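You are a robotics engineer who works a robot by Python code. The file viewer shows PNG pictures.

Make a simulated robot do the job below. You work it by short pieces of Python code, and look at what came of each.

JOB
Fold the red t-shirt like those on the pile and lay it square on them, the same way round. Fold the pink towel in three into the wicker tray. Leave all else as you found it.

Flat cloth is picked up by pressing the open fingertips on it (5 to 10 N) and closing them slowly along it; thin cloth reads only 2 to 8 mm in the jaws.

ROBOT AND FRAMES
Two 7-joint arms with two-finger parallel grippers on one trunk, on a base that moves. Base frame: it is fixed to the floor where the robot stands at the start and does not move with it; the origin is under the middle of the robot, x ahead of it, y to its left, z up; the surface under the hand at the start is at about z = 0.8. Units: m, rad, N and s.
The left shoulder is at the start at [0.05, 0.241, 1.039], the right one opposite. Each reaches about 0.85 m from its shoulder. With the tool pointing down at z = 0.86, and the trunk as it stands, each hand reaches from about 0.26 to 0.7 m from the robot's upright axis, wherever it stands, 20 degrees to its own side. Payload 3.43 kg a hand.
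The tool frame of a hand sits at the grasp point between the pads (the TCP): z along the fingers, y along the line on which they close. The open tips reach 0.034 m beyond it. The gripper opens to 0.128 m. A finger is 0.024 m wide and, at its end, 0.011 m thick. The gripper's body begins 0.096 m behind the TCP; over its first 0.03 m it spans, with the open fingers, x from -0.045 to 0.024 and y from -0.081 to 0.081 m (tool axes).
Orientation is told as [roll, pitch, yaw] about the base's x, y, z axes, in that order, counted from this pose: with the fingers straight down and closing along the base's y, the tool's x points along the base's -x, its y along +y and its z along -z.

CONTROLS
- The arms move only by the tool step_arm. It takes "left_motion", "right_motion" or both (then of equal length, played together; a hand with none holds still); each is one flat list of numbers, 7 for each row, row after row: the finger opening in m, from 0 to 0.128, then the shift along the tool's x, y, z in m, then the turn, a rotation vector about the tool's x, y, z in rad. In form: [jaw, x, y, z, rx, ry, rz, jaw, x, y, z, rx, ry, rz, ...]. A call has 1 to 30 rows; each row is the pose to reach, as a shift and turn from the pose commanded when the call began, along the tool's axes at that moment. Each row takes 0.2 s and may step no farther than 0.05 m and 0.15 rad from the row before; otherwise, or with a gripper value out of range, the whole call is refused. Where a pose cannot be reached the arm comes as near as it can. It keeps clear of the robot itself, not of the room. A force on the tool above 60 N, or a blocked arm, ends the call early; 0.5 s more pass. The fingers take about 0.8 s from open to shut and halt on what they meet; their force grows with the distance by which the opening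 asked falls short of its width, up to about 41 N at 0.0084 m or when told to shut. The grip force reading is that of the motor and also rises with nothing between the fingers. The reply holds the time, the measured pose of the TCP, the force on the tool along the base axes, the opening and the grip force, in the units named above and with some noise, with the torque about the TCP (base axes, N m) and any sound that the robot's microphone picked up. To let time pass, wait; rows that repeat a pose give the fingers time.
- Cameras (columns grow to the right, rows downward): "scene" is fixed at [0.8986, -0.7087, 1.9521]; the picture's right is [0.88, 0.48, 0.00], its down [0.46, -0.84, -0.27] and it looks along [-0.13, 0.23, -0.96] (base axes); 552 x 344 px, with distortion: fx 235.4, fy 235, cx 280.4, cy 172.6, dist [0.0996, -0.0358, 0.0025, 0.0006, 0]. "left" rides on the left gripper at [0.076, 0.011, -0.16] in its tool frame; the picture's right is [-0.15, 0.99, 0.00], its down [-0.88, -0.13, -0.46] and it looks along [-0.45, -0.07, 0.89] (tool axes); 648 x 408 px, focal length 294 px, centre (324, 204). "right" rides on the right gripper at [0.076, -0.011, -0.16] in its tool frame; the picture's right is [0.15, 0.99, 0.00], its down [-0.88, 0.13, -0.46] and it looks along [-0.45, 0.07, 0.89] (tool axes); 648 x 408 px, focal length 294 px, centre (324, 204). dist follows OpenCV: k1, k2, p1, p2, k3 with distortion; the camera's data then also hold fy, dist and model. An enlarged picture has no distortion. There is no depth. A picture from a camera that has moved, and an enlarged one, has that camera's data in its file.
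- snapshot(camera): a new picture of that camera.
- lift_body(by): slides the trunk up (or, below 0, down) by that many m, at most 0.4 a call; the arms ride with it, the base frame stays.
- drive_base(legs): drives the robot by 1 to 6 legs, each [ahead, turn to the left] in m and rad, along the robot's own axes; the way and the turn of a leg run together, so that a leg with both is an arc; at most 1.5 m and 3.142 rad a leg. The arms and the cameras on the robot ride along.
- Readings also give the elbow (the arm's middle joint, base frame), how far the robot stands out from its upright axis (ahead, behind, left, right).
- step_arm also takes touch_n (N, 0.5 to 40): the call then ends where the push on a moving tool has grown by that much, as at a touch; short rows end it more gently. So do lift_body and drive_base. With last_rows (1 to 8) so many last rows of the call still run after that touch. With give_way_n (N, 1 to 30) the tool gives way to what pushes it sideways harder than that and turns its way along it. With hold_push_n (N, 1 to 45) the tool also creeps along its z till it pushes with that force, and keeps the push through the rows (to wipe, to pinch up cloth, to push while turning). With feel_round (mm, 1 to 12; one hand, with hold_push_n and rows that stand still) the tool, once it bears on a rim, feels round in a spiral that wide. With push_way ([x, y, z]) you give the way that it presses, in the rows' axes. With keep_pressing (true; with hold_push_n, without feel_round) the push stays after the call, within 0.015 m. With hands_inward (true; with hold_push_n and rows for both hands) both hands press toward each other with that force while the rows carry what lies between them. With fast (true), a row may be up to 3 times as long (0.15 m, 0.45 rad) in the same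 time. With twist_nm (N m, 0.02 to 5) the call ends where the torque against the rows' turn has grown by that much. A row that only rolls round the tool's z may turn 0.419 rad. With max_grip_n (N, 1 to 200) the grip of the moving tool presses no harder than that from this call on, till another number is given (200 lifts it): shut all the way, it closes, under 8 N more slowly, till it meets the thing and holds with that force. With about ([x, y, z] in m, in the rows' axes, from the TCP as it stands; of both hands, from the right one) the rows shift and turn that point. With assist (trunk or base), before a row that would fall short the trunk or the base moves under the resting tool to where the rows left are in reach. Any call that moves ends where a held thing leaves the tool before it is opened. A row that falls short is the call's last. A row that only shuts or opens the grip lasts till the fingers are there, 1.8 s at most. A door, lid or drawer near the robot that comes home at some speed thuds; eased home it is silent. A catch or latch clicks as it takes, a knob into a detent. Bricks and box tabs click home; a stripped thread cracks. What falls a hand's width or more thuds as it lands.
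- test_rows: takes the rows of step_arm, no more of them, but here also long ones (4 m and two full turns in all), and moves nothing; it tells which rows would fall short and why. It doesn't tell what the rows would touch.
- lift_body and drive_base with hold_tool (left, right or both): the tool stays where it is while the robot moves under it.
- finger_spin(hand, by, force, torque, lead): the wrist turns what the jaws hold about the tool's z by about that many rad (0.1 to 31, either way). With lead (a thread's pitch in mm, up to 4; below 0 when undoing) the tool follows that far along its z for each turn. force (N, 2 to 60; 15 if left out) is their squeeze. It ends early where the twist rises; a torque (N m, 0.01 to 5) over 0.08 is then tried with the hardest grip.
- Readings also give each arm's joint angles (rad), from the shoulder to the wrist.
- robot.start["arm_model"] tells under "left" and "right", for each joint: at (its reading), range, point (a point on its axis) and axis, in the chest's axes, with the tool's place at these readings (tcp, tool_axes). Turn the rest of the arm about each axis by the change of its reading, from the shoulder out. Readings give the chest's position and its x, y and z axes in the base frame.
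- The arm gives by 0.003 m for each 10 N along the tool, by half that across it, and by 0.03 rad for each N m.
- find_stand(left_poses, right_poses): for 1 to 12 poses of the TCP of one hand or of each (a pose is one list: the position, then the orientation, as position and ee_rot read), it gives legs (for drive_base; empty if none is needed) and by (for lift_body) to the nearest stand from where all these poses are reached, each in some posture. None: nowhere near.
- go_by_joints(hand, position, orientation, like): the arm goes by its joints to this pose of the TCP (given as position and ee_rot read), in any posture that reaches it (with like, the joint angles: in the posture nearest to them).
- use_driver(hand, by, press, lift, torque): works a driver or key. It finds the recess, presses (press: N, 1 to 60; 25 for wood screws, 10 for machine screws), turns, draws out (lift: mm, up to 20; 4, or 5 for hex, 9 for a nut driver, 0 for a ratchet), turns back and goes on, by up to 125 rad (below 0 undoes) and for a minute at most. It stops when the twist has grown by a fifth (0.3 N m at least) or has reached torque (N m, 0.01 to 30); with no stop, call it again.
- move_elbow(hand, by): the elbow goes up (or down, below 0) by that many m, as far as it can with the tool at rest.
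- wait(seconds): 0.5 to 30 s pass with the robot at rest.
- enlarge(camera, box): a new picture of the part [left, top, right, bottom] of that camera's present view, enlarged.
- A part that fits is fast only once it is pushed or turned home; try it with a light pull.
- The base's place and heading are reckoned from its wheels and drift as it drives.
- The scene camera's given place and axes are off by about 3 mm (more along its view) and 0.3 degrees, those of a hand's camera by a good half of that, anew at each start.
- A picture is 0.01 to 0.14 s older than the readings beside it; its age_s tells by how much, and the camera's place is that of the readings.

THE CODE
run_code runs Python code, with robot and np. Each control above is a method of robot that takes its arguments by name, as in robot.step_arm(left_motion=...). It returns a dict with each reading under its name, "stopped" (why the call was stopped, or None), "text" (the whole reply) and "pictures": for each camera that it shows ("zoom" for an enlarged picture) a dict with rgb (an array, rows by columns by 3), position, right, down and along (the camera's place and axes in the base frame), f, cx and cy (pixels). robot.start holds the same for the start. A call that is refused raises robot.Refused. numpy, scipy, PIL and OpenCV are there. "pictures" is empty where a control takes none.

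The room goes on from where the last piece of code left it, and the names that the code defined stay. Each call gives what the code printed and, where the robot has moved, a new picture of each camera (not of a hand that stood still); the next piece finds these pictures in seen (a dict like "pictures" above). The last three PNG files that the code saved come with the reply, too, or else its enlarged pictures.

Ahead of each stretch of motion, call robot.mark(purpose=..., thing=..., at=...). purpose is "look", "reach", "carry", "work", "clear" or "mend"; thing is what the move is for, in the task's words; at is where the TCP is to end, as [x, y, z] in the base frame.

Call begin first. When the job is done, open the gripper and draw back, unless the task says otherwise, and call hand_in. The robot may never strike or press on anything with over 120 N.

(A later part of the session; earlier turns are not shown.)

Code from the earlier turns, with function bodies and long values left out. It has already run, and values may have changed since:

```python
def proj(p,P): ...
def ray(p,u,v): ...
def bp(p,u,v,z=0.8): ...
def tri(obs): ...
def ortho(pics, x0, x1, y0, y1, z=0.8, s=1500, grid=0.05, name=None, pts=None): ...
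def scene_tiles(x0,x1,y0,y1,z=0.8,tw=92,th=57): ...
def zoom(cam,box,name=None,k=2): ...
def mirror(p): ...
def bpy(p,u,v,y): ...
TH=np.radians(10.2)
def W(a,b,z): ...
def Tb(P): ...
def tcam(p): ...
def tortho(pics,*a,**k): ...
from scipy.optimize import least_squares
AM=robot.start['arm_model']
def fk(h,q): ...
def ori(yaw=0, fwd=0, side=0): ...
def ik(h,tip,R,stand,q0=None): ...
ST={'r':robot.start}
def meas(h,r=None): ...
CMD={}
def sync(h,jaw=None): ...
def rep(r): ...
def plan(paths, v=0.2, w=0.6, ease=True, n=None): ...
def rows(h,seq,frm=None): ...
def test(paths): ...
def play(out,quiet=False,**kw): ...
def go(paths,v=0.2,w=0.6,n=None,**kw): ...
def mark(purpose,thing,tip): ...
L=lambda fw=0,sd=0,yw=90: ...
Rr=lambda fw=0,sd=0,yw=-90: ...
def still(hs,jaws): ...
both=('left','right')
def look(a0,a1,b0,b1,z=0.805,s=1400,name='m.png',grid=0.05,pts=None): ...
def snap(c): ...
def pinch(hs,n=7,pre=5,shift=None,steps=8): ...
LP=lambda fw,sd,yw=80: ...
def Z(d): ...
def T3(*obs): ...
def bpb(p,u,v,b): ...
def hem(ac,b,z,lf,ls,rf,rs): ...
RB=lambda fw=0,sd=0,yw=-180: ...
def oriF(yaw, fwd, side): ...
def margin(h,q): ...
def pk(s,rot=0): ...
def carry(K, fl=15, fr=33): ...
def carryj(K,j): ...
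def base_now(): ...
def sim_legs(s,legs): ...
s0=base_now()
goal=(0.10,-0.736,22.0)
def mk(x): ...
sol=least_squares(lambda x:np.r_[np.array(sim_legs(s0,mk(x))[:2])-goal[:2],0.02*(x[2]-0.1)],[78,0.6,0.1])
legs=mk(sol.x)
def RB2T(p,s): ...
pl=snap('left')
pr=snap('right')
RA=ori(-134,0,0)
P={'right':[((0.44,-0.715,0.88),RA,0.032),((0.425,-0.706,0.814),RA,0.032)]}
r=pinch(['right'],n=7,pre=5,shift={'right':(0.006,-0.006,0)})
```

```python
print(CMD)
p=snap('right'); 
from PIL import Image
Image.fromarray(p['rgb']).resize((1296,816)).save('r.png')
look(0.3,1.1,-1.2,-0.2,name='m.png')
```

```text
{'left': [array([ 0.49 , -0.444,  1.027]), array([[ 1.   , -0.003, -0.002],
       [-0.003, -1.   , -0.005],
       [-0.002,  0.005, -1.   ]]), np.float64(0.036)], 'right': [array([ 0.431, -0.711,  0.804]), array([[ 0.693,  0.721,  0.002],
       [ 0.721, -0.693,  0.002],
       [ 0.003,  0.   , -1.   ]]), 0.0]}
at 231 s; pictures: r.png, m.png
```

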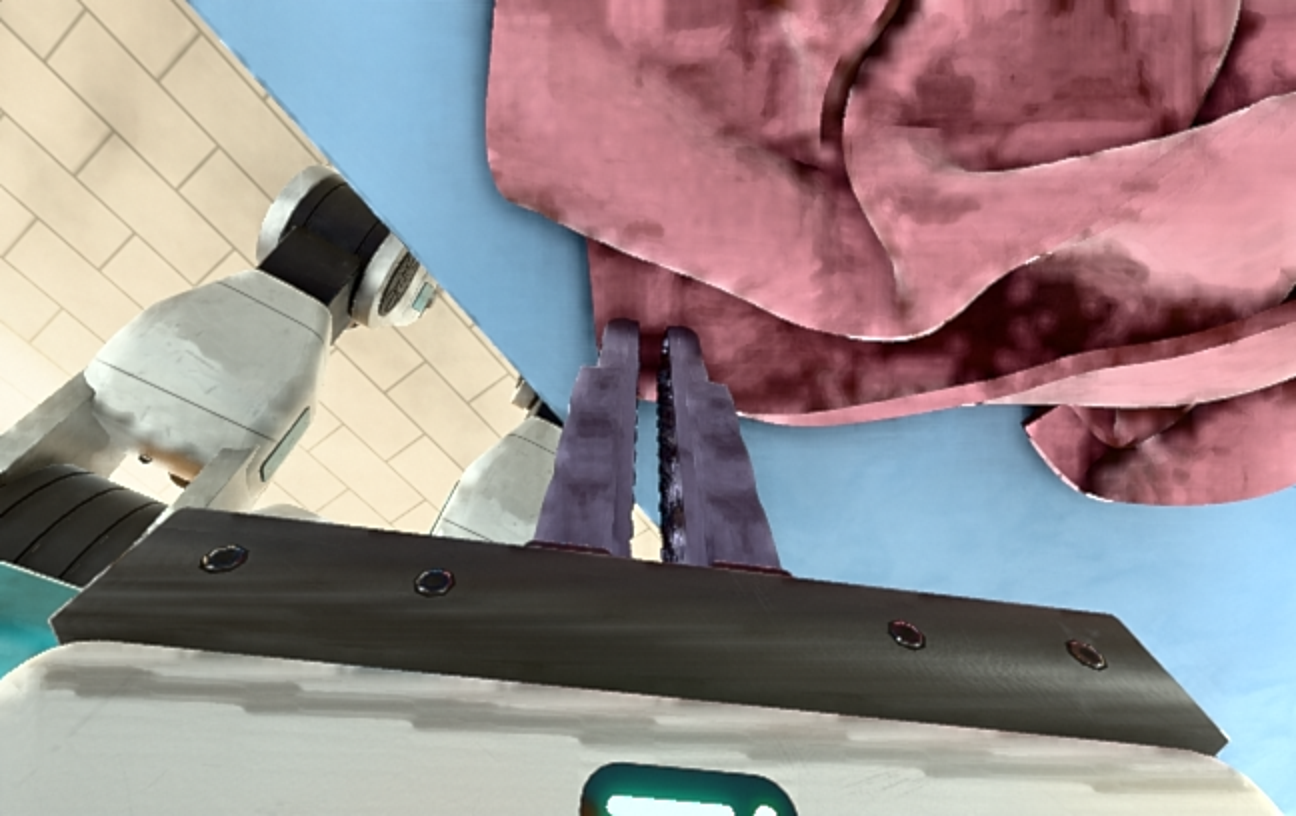

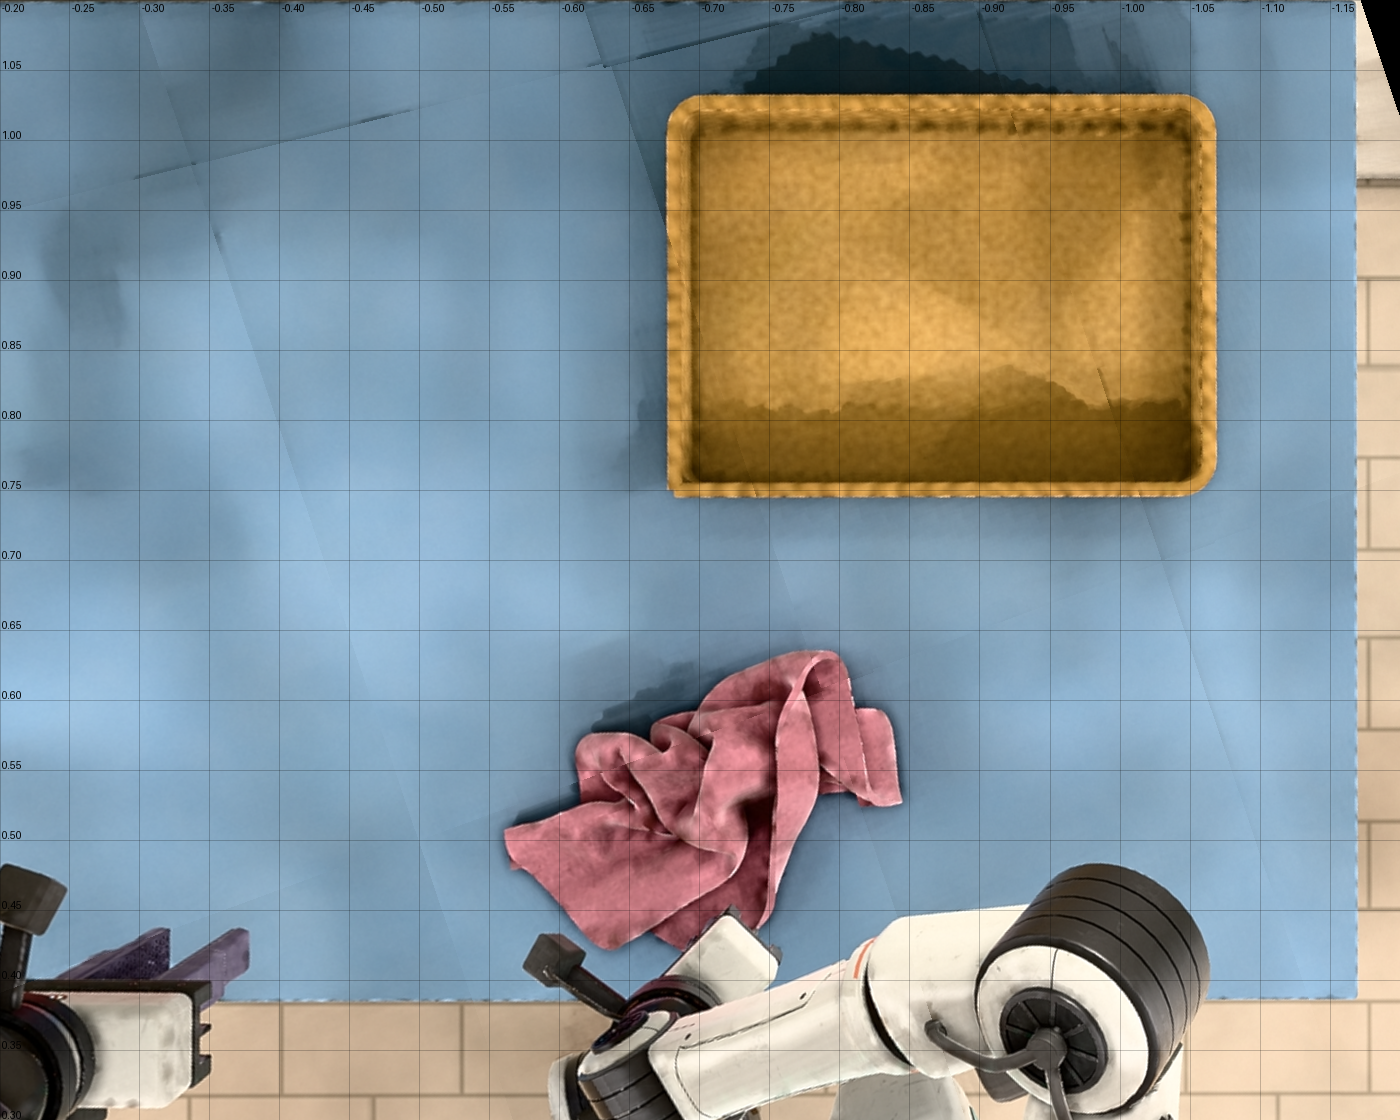

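```python
mark('carry','pink towel',(0.50,-0.72,1.2))
r=go({'right':[((0.435,-0.711,0.85),ori(-132),0.0),((0.45,-0.71,0.95),ori(-124,0,3),0.0)]},v=0.15)
p=snap('right'); Image.fromarray(p['rgb']).resize((1296,816)).save('r.png')
p=snap('left'); Image.fromarray(p['rgb']).resize((1296,816)).save('l.png')
look(0.3,0.8,-1.0,-0.4,name='m.png')
```

```text
t 233.2 stopped: None
  left tip [ 0.491 -0.444  1.027] z [-0.002 -0.005 -1.   ] F [-0.9 -1.2 -1. ] jaw 0.0338 grip 0.1 q [ 1.93  0.53 -1.6   1.58 -1.25  1.72  0.67]
  right tip [ 0.451 -0.711  0.948] z [-0.008  0.051 -0.999] F [-0.6  0.3 -2.9] jaw 0.0027 grip 40.8 q [ 2.2   0.59 -1.97  2.2  -1.16  1.22  0.86]
  base [0.2347, -0.7113, 0.562] chest z 1.1483
at 234 s; pictures: scene, right, r.png, l.png, m.png
```

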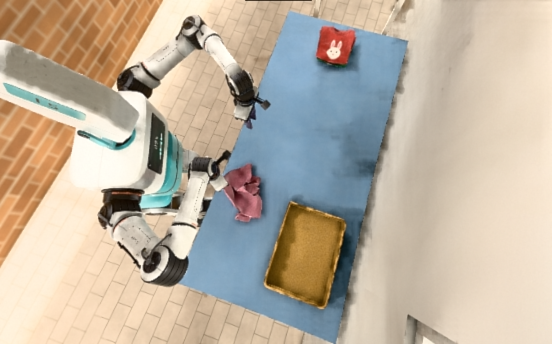

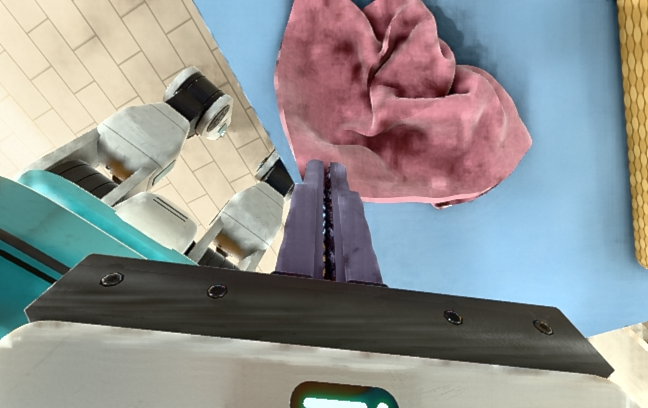

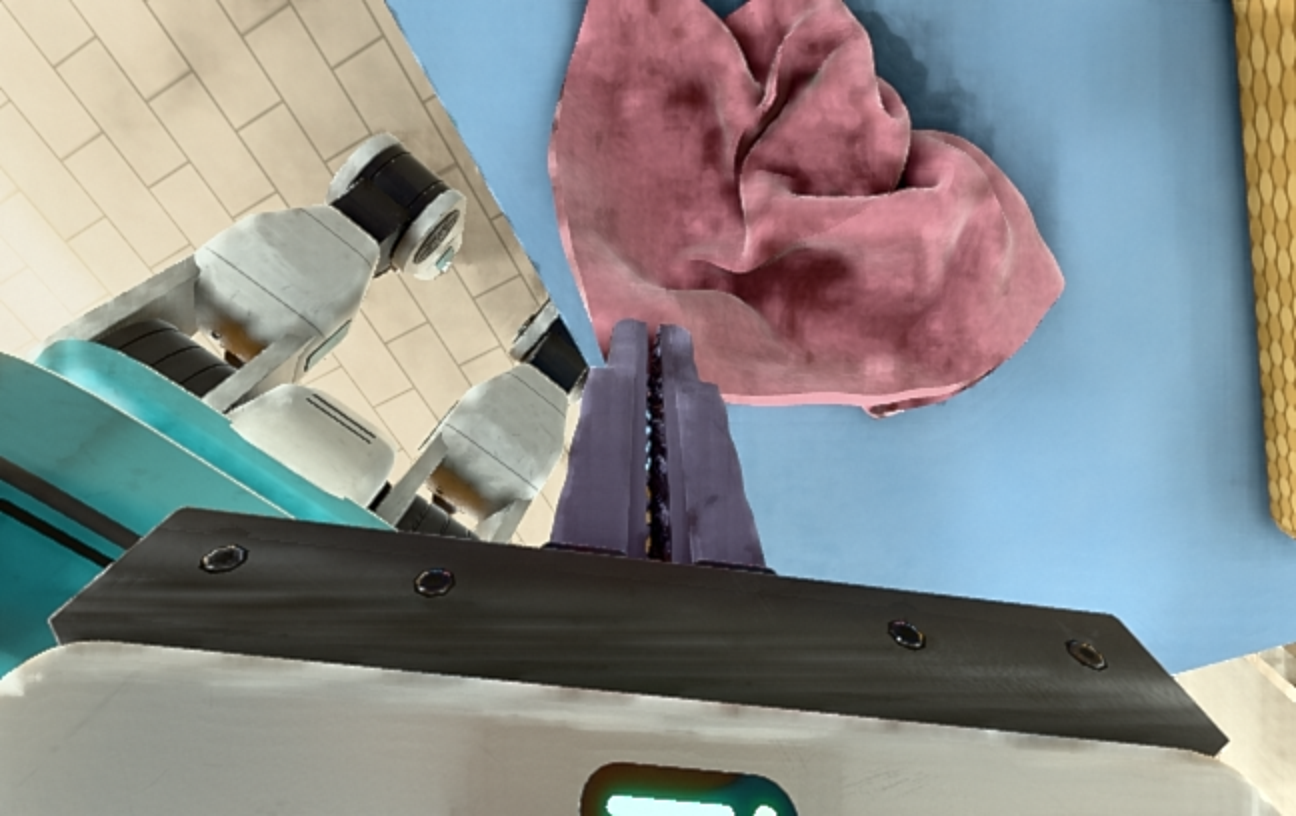

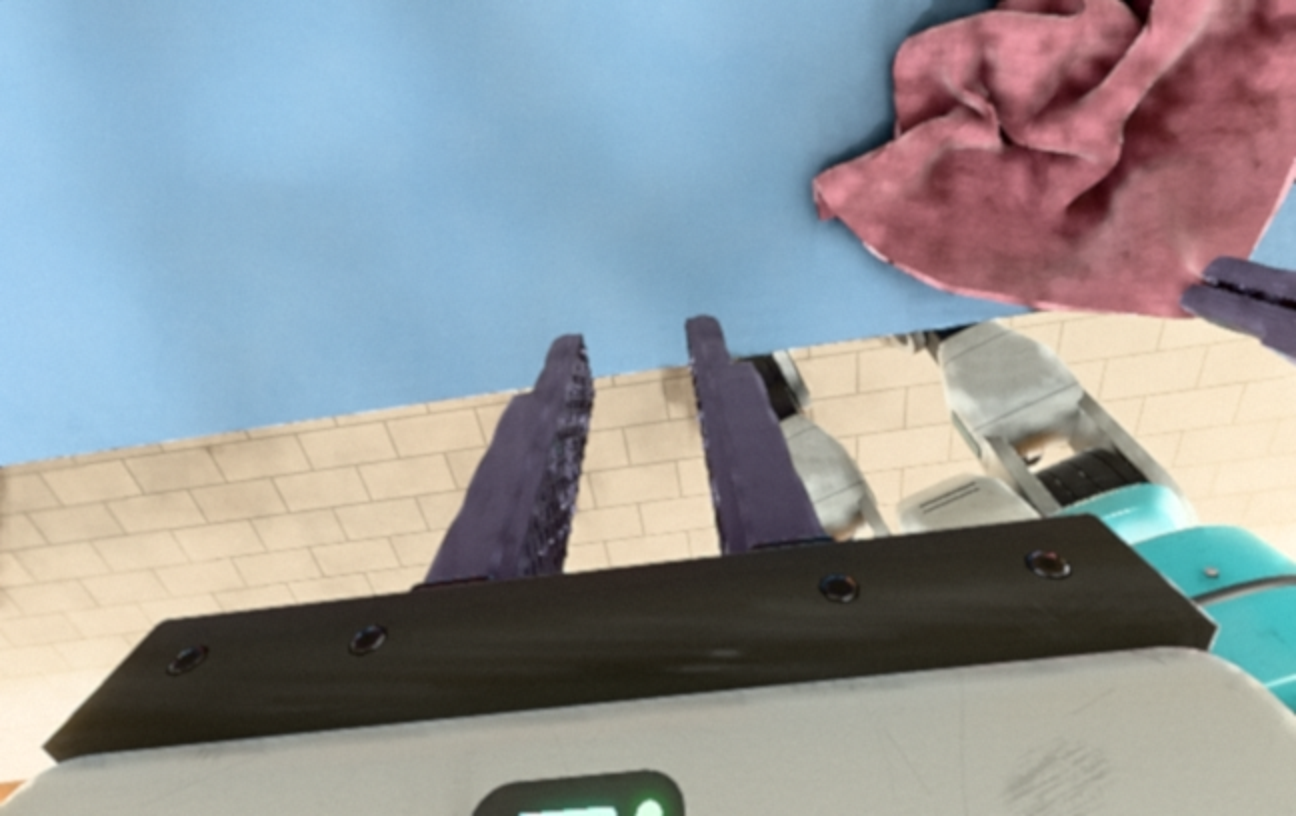

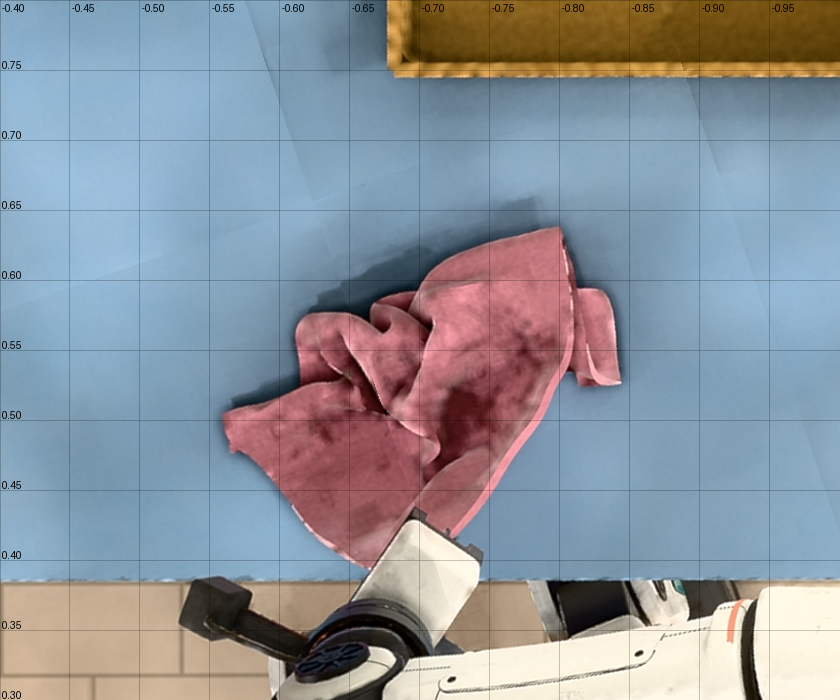

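```python
pl=zoom('left',(370,50,530,150),'l.png')
pl2=zoom('left',(448,60,648,186),'l2.png')
pr=zoom('right',(240,0,440,126),'r.png')
```

```text
at 234 s; pictures: l.png, l2.png, r.png
```

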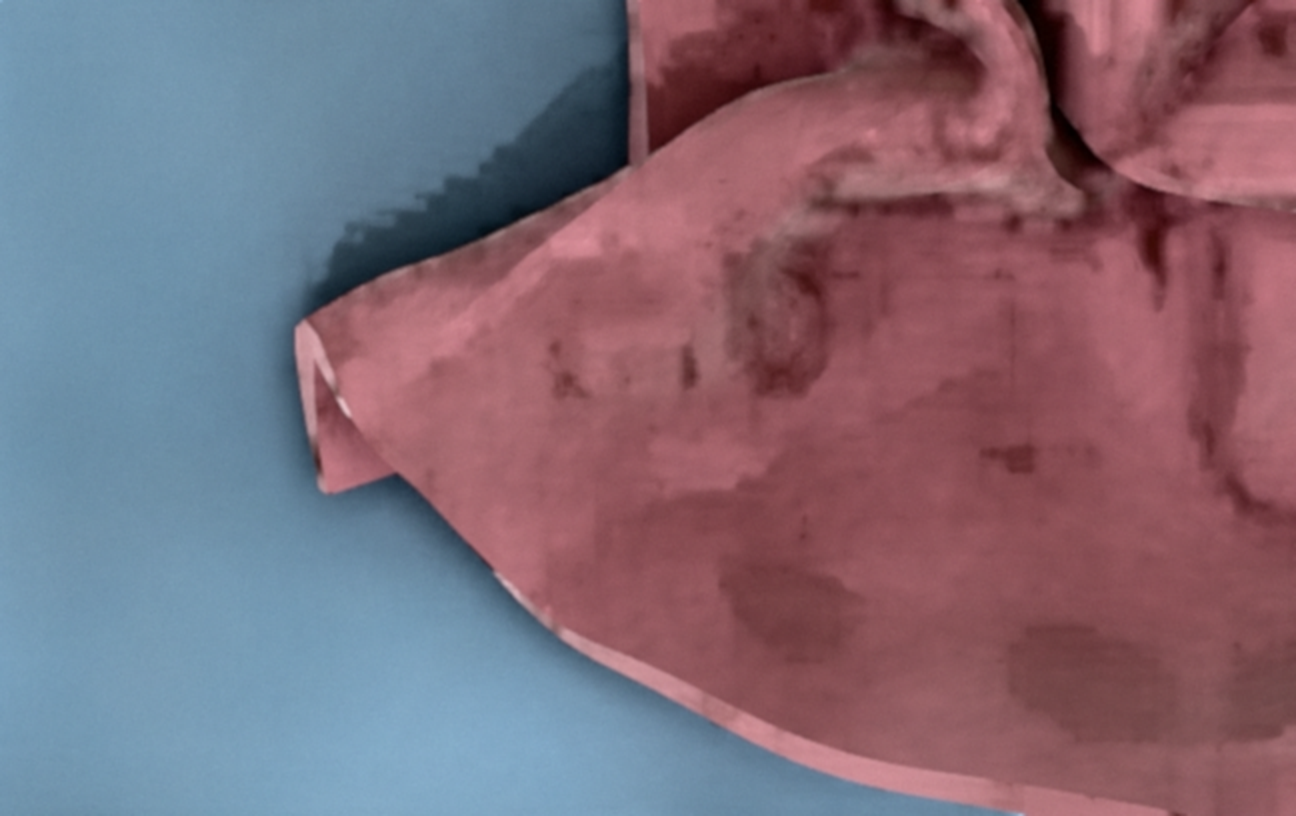

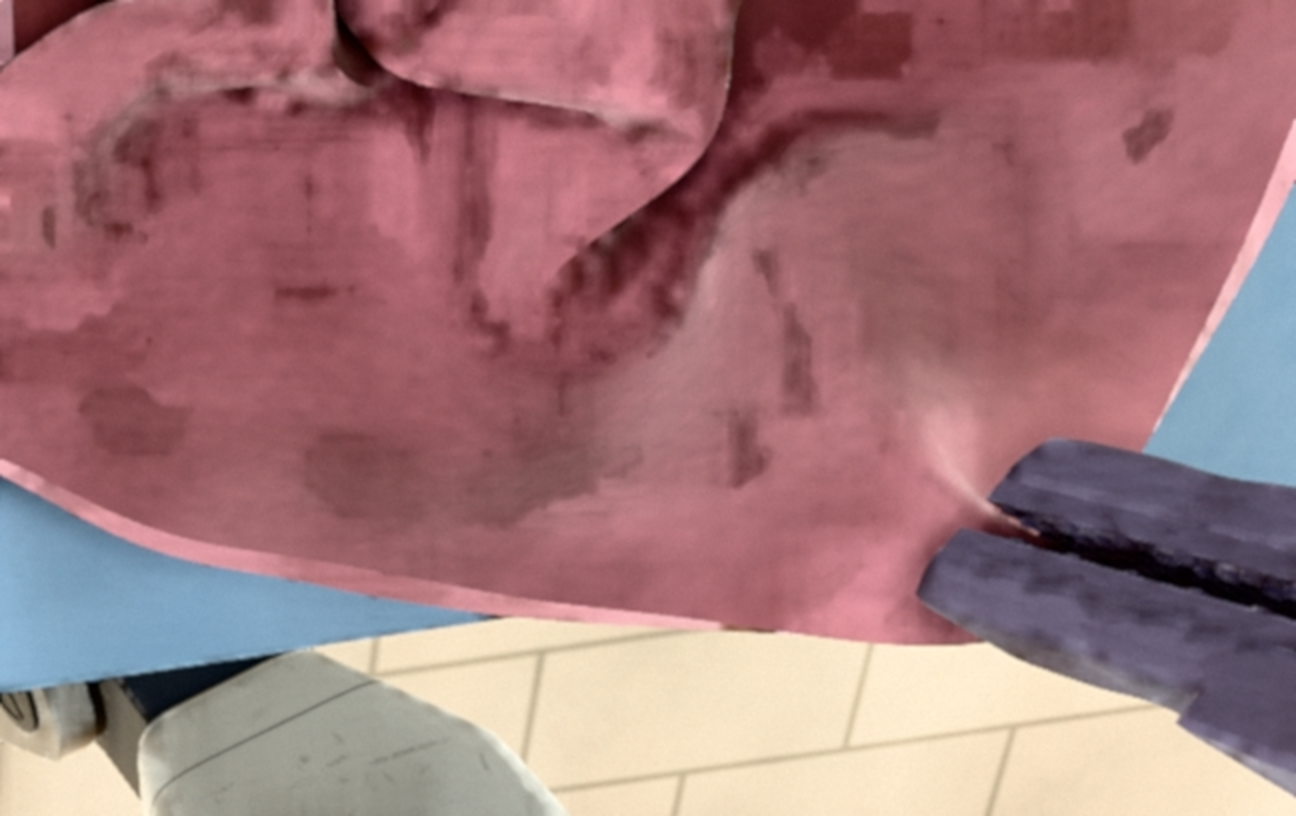

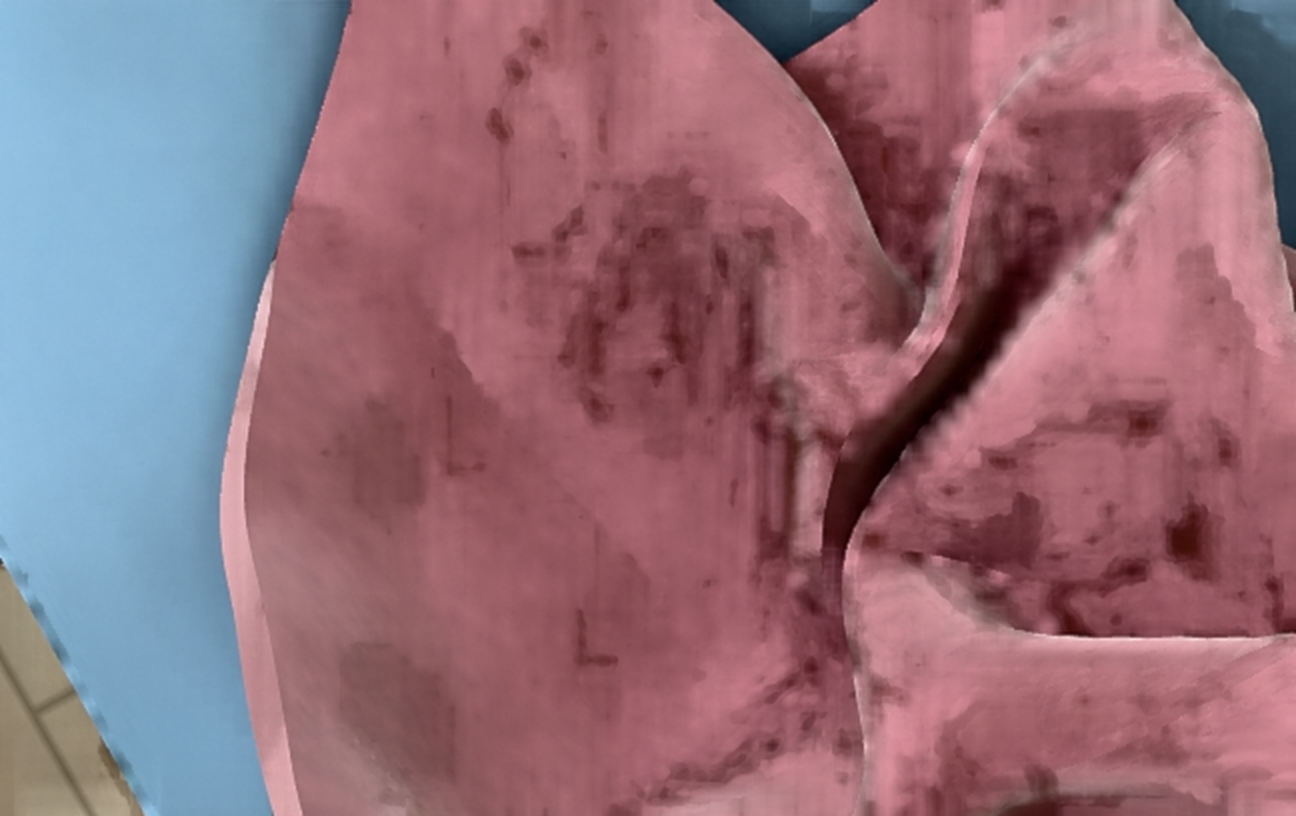

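```python
mark('carry','pink towel',(0.50,-0.72,1.2))
r=go({'right':[((0.47,-0.715,1.05),ori(-116,3,9),0.0),((0.50,-0.72,1.2),ori(-100,10,20),0.0)]},v=0.18)
p=snap('right'); Image.fromarray(p['rgb']).resize((1296,816)).save('r.png')
pl=snap('left'); Image.fromarray(pl['rgb']).resize((1296,816)).save('l.png')
ps=zoom('scene',(190,130,310,220),'s.png')
```

```text
t 235.9 stopped: None
  left tip [ 0.491 -0.444  1.027] z [-0.002 -0.005 -1.   ] F [-0.4 -0.3 -1.7] jaw 0.0338 grip 0.0 q [ 1.93  0.53 -1.6   1.58 -1.25  1.72  0.67]
  right tip [ 0.502 -0.721  1.198] z [ 0.158  0.338 -0.928] F [-0.5  0.1 -2.5] jaw 0.0027 grip 41.2 q [ 2.48  0.81 -1.61  1.88 -0.92  1.59  0.15]
  base [0.2347, -0.7113, 0.562] chest z 1.1486
at 238 s; pictures: scene, right, r.png, l.png, s.png
```

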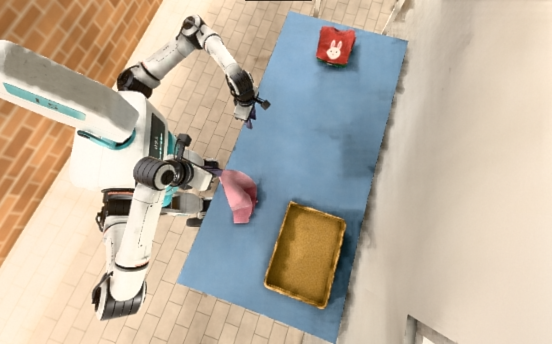

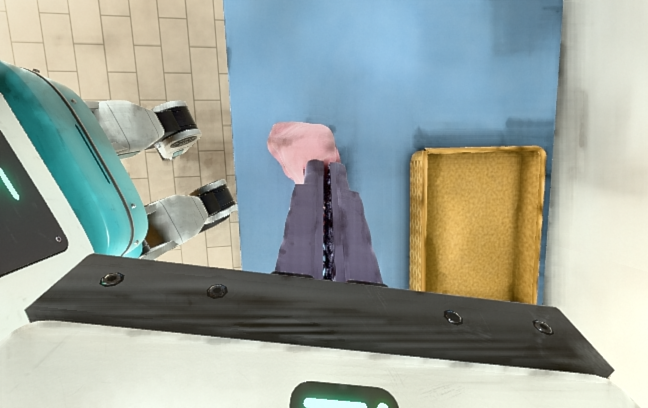

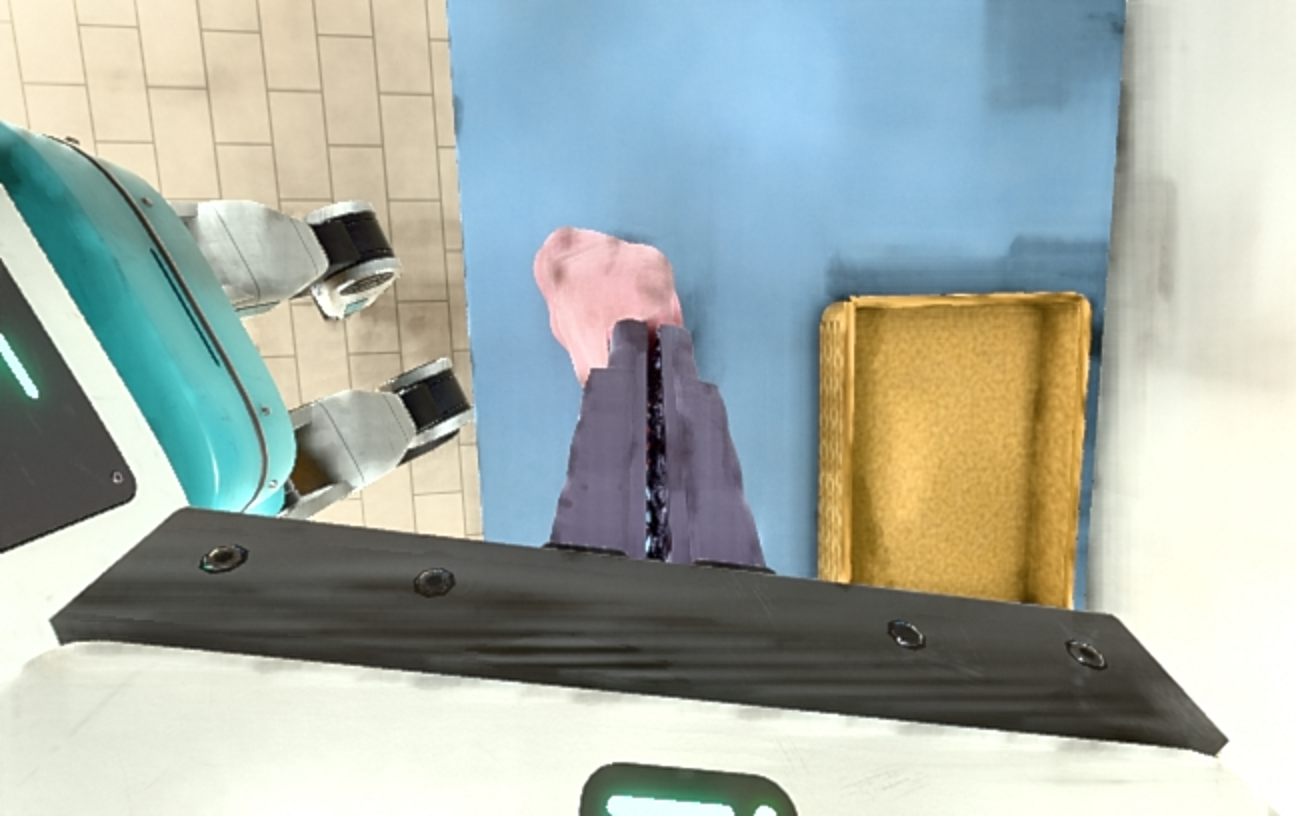

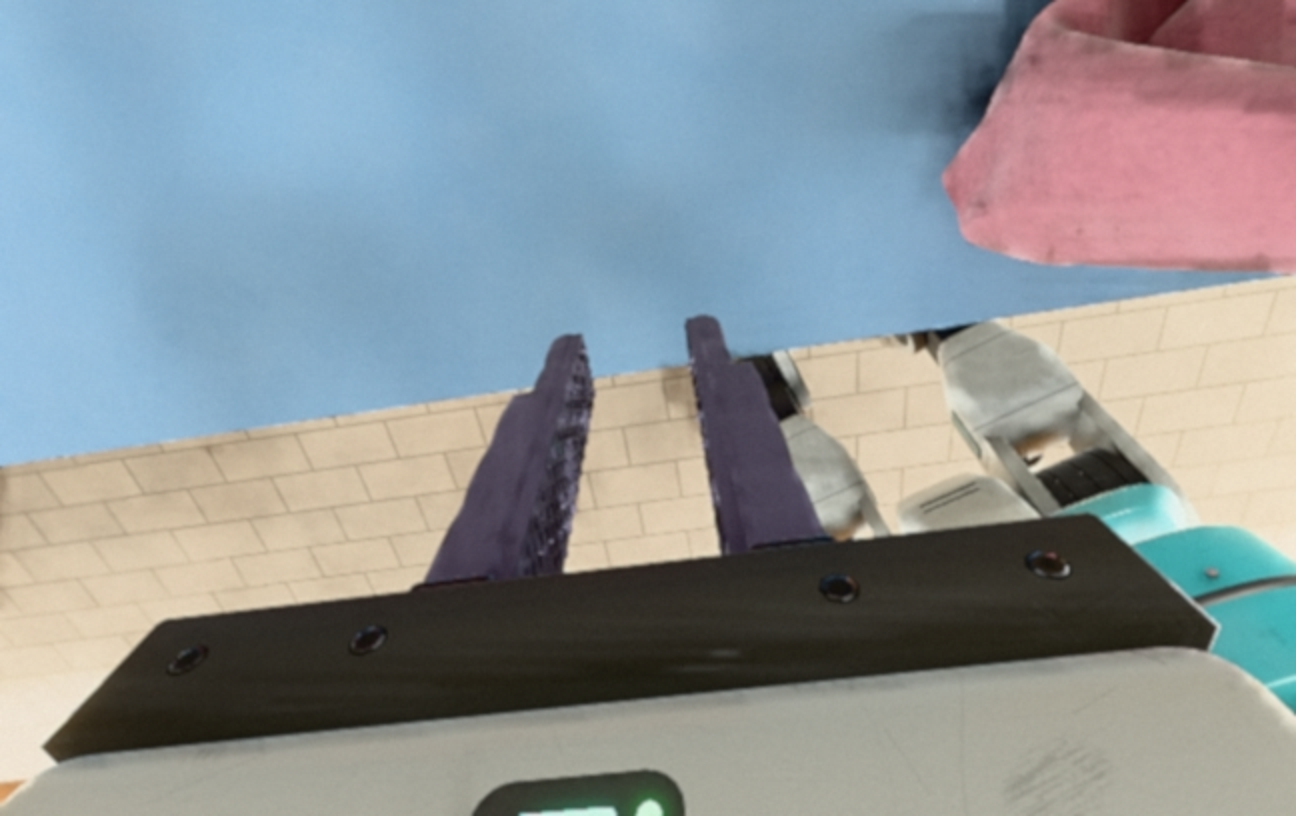

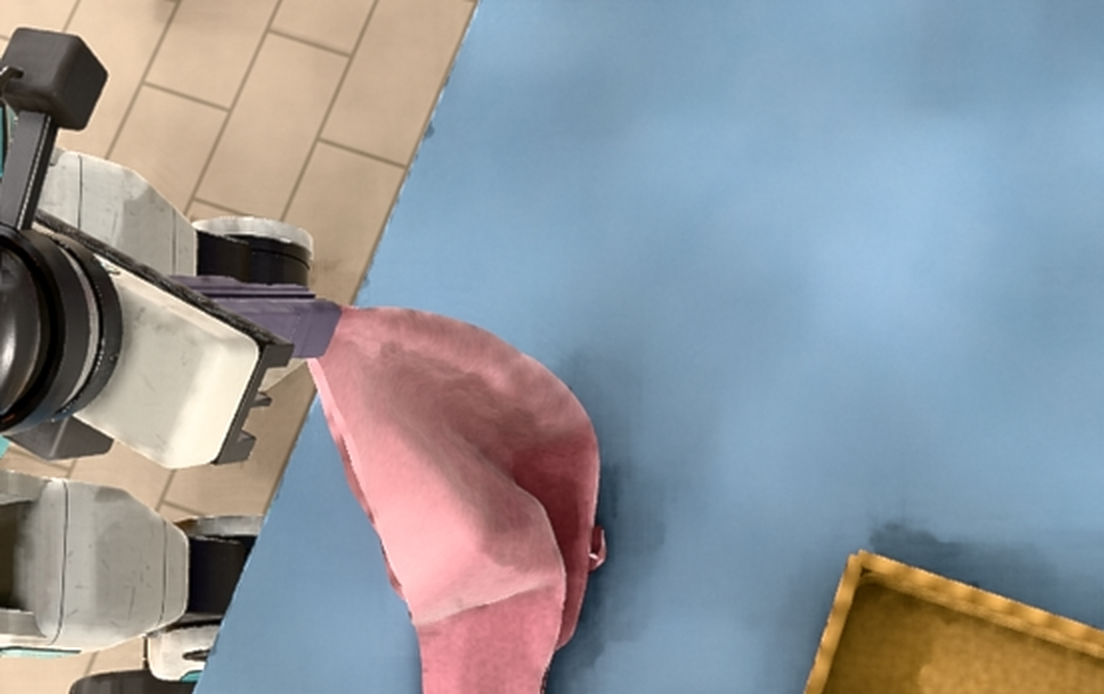

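```python
pl=zoom('left',(428,0,648,139),'l.png')
pr=zoom('right',(230,100,390,200),'r.png')
ps=zoom('scene',(200,160,300,230),'s.png')
```

```text
at 239 s; pictures: l.png, r.png, s.png
```

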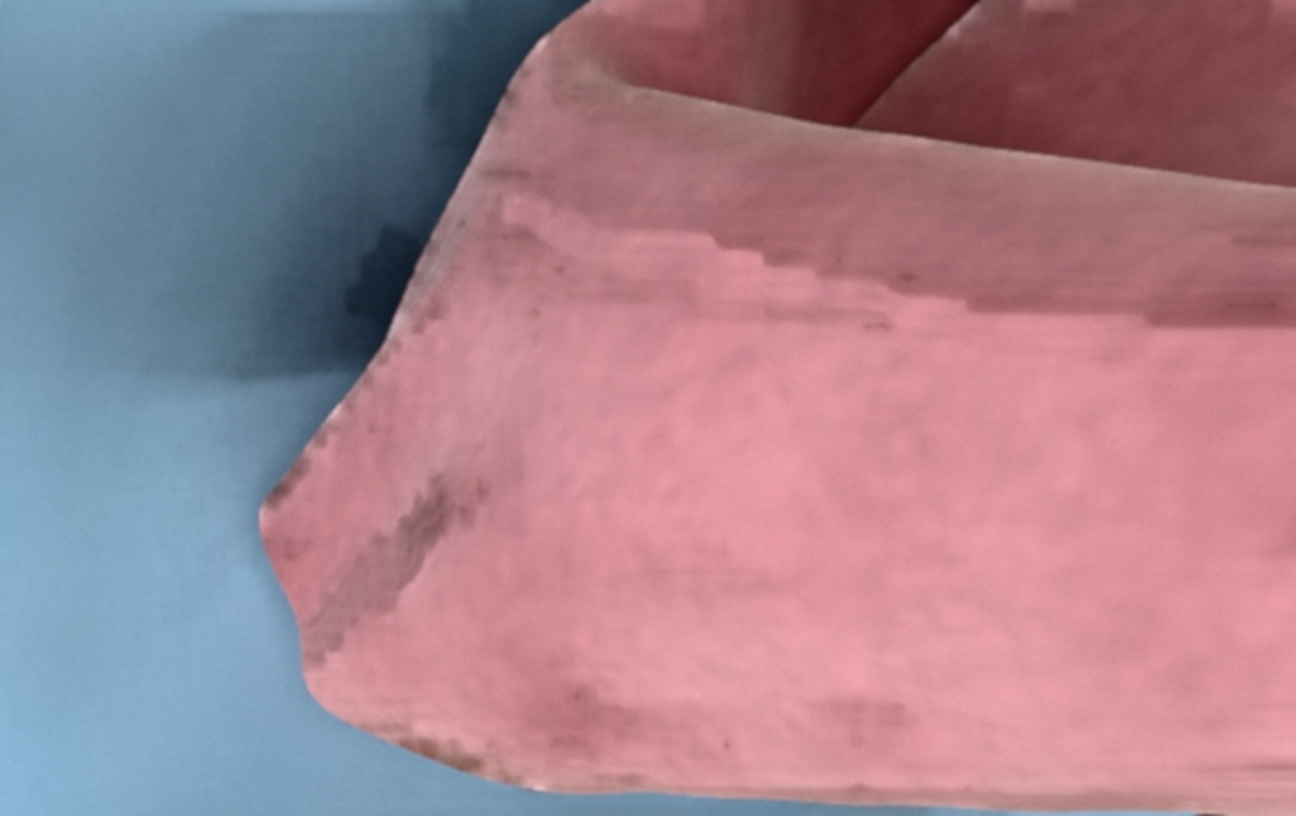

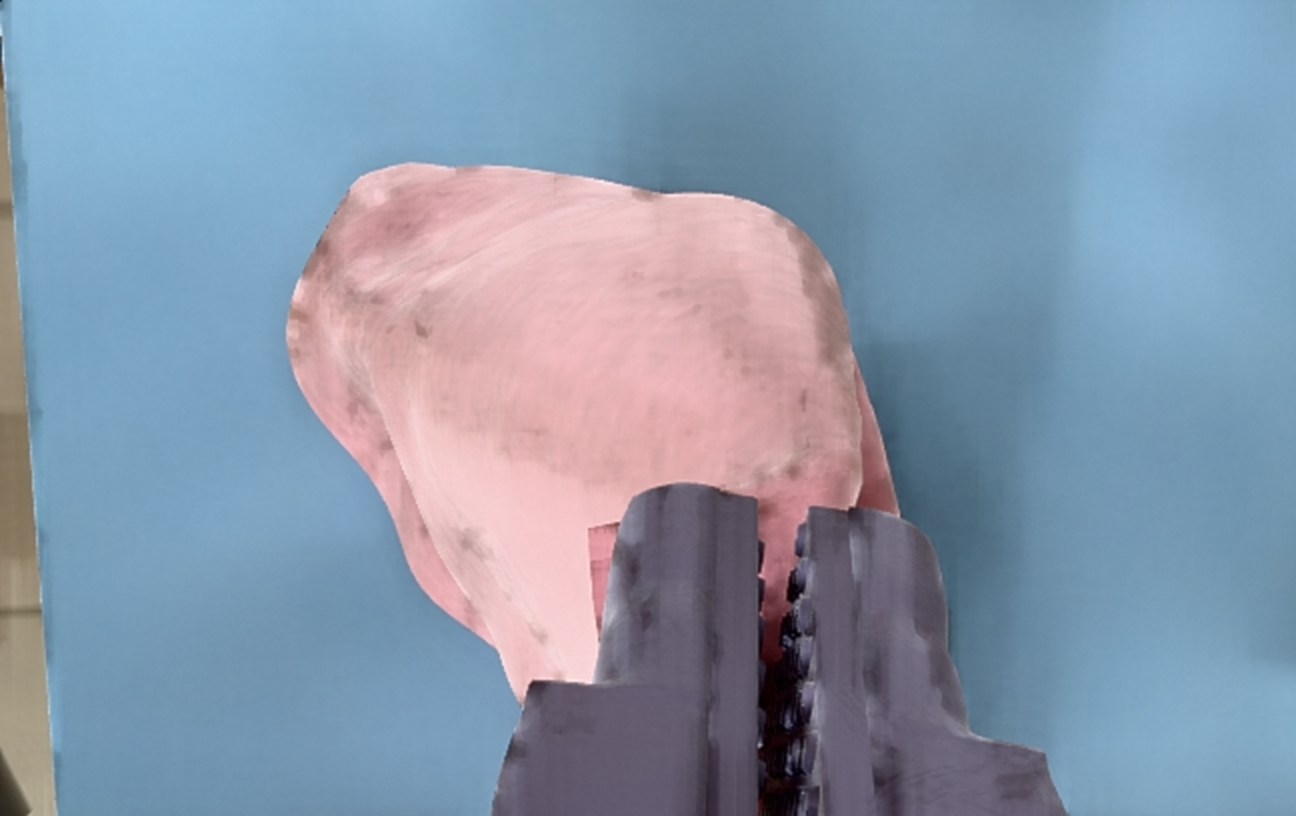

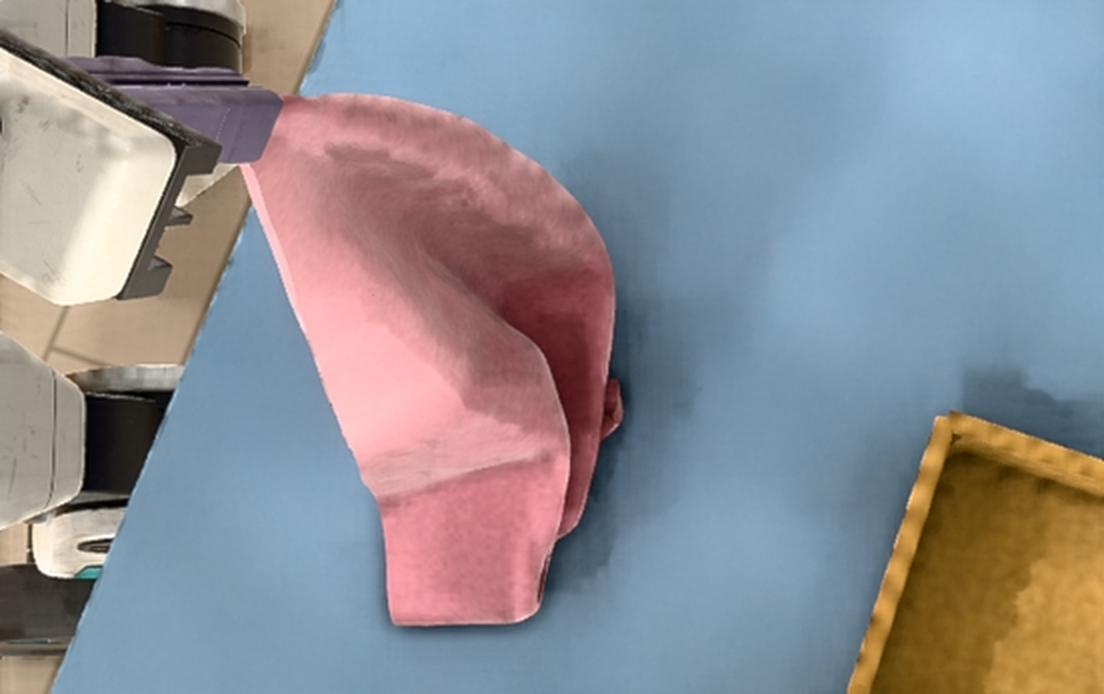

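```python
print(T3((pl,262,515),(pr,410,163)))
print(T3((pl,310,690),(pr,355,185)))
print(T3((pl,310,690),(pr,290,330)))
print(T3((pl,530,790),(pr,290,330)))
print(T3((pl,560,50),(pr,770,205)))
for q in [(390,625),(540,610),(378,498),(560,450),(620,400),(570,535),(612,290)]:
    print(q,Tb(bp(ps,q[0]/2,q[1]/2,0.806)).round(3))
print('cams',Tb(pl['position']),Tb(pr['position']),Tb(ps['position']))
```

```text
(array([ 0.492, -0.63 ,  0.829]), [array([-9.3, 27. ]), array([22.8,  7.2])])
(array([ 0.469, -0.635,  0.852]), [array([-0.7,  1.4]), array([1.1, 0.5])])
(array([ 0.453, -0.662,  0.796]), [array([-1.8,  4. ]), array([3.7, 1.5])])
(array([ 0.452, -0.668,  0.879]), [array([ 2.2, -4.4]), array([-4.1, -1.7])])
(array([ 0.566, -0.646,  0.887]), [array([-13.8,  38.3]), array([24.1,  4.2])])
(390, 625) [ 0.528 -0.861  0.806]
(540, 610) [ 0.593 -0.832  0.806]
(378, 498) [ 0.5   -0.807  0.806]
(560, 450) [ 0.575 -0.757  0.806]
(620, 400) [ 0.595 -0.724  0.806]
(570, 535) [ 0.594 -0.794  0.806]
(612, 290) [ 0.572 -0.674  0.806]
cams [ 0.568 -0.455  1.22 ] [ 0.469 -0.714  1.403] [ 0.759 -0.857  1.952]
at 239 s; pictures: none, as the robot has not moved
```

```python
st=(*base_now(),1.1486); q0=np.array(ST['r']['right_joint angles'])
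print(np.array(AM['right']['range']).round(2))
for z in (1.2,1.25,1.3):
  for yw in (-190,-220,-250):
    for fw,sd in ((0,0),(10,20),(20,30),(30,40)):
        q,e=ik('right',(0.50,-0.72,z),ori(yw,fw,sd),st,q0)
        print(z,yw,fw,sd,round(e,4),q.round(2))
```

```text
[[-1.15  2.97]
 [-0.4   2.57]
 [-2.57  2.57]
 [ 0.03  2.51]
 [-2.86  2.86]
 [-2.01  2.01]
 [-3.    3.  ]]
1.2 -190 0 0 0.0 [ 2.66  0.44 -2.02  1.52 -0.63  1.75  1.49]
1.2 -190 10 20 0.0 [ 2.72  0.77 -1.91  1.88 -0.79  1.45  1.6 ]
1.2 -190 20 30 0.0001 [ 2.7   0.96 -1.79  2.1  -0.97  1.32  1.67]
1.2 -190 30 40 0.0001 [ 2.61  1.15 -1.66  2.31 -1.16  1.2   1.67]
1.2 -220 0 0 0.0 [ 2.75  0.39 -2.17  1.52 -0.54  1.69  1.93]
1.2 -220 10 20 0.0001 [ 2.84  0.73 -2.07  1.88 -0.71  1.38  2.04]
1.2 -220 20 30 0.0001 [ 2.79  0.94 -1.91  2.1  -0.93  1.27  2.15]
1.2 -220 30 40 0.0001 [ 2.66  1.15 -1.72  2.31 -1.15  1.18  2.19]
1.2 -250 0 0 0.0 [ 2.86  0.31 -2.34  1.52 -0.42  1.64  2.34]
1.2 -250 10 20 0.0001 [ 2.94  0.69 -2.2   1.88 -0.63  1.33  2.5 ]
1.2 -250 20 30 0.0001 [ 2.94  0.91 -2.08  2.1  -0.86  1.19  2.61]
1.2 -250 30 40 0.0001 [ 2.71  1.15 -1.78  2.31 -1.13  1.16  2.7 ]
1.25 -190 0 0 0.0 [ 2.68  0.37 -1.99  1.32 -0.61  1.89  1.44]
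1.25 -190 10 20 0.0 [ 2.76  0.7  -1.89  1.7  -0.72  1.56  1.54]
1.25 -190 20 30 0.0 [ 2.76  0.89 -1.79  1.94 -0.88  1.4   1.6 ]
1.25 -190 30 40 0.0001 [ 2.7   1.07 -1.67  2.15 -1.05  1.26  1.61]
1.25 -220 0 0 0.0 [ 2.76  0.33 -2.13  1.32 -0.52  1.85  1.89]
1.25 -220 10 20 0.0 [ 2.87  0.67 -2.04  1.7  -0.64  1.5   1.99]
1.25 -220 20 30 0.0001 [ 2.87  0.87 -1.92  1.94 -0.83  1.35  2.07]
1.25 -220 30 40 0.0001 [ 2.76  1.07 -1.74  2.15 -1.03  1.23  2.11]
1.25 -250 0 0 0.0 [ 2.84  0.28 -2.28  1.32 -0.42  1.8   2.32]
1.25 -250 10 20 0.0001 [ 2.94  0.64 -2.14  1.7  -0.59  1.47  2.46]
1.25 -250 20 30 0.0001 [ 2.94  0.85 -2.01  1.94 -0.79  1.31  2.56]
1.25 -250 30 40 0.0001 [ 2.85  1.06 -1.84  2.15 -1.    1.2   2.61]
1.3 -190 0 0 0.0001 [ 2.81  0.21 -2.24  1.08 -0.42  1.98  1.24]
1.3 -190 10 20 0.0 [ 2.79  0.62 -1.87  1.5  -0.68  1.68  1.48]
1.3 -190 20 30 0.0 [ 2.81  0.8  -1.79  1.75 -0.82  1.49  1.53]
1.3 -190 30 40 0.0 [ 2.77  0.99 -1.68  1.98 -0.97  1.33  1.54]
1.3 -220 0 0 0.0001 [ 2.81  0.21 -2.24  1.08 -0.42  1.98  1.76]
1.3 -220 10 20 0.0 [ 2.88  0.59 -2.01  1.5  -0.6   1.63  1.94]
1.3 -220 20 30 0.0 [ 2.91  0.78 -1.92  1.75 -0.75  1.44  2.  ]
1.3 -220 30 40 0.0001 [ 2.85  0.98 -1.77  1.98 -0.93  1.3   2.04]
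1.3 -250 0 0 0.0001 [ 2.81  0.21 -2.24  1.08 -0.42  1.98  2.29]
1.3 -250 10 20 0.0001 [ 2.94  0.56 -2.11  1.5  -0.54  1.6   2.41]
1.3 -250 20 30 0.0001 [ 2.94  0.77 -1.96  1.75 -0.73  1.43  2.51]
1.3 -250 30 40 0.0001 [ 2.94  0.97 -1.88  1.98 -0.89  1.25  2.53]
at 239 s; pictures: none, as the robot has not moved
```

```python
PR=[((0.50,-0.72,1.29),ori(-140,14,24),0.0),((0.50,-0.72,1.37),ori(-215,18,28),0.0)]
PL=[((0.48,-0.47,1.05),ori(135,0,-30),0.04),((0.47,-0.50,1.08),ori(90,0,-65),0.05)]
test({'right':PR,'left':PL})
q,e=ik('right',PR[1][0],PR[1][1],st,q0);print(q.round(2),e)
q,e=ik('left',PL[1][0],PL[1][1],st,np.array(ST['r']['left_joint angles']));print(q.round(2),e)
```

```text
every row is in reach
[ 2.91  0.61 -1.9   1.39 -0.67  1.65  1.82] 3.8311693059044494e-05
[ 1.23  0.77 -0.88  1.48 -0.78  1.59 -1.13] 5.437334704327068e-05
at 239 s; pictures: scene
```

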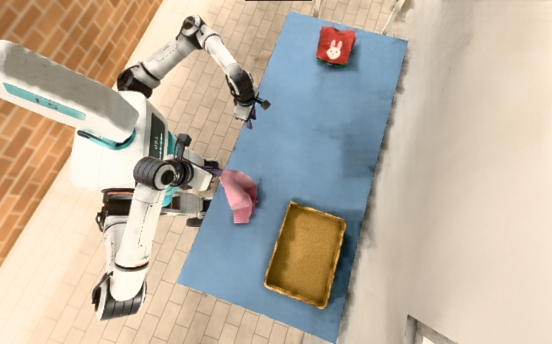

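```python
mark('reach','pink towel',PL[1][0])
r=go({'right':PR,'left':PL},v=0.15,w=0.6)
pr=snap('right'); Image.fromarray(pr['rgb']).resize((1296,816)).save('r.png')
pl=snap('left'); Image.fromarray(pl['rgb']).resize((1296,816)).save('l.png')
ps=zoom('scene',(170,130,310,230),'s.png')
```

```text
t 243.3 stopped: None
  left tip [ 0.47 -0.5   1.08] z [-0.002 -0.905 -0.426] F [ 0.9 -1.5  2.3] jaw 0.0479 grip 0.1 q [ 1.32  0.81 -1.03  1.47 -0.7   1.55 -1.19]
  right tip [ 0.502 -0.721  1.367] z [ 0.272  0.47  -0.84 ] F [-0.3 -0.1 -2.3] jaw 0.0027 grip 41.3 q [ 2.76  0.64 -1.66  1.4  -0.81  1.73  1.92]
  base [0.2347, -0.7113, 0.562] chest z 1.1487
at 245 s; pictures: scene, right, left, r.png, l.png, s.png
```

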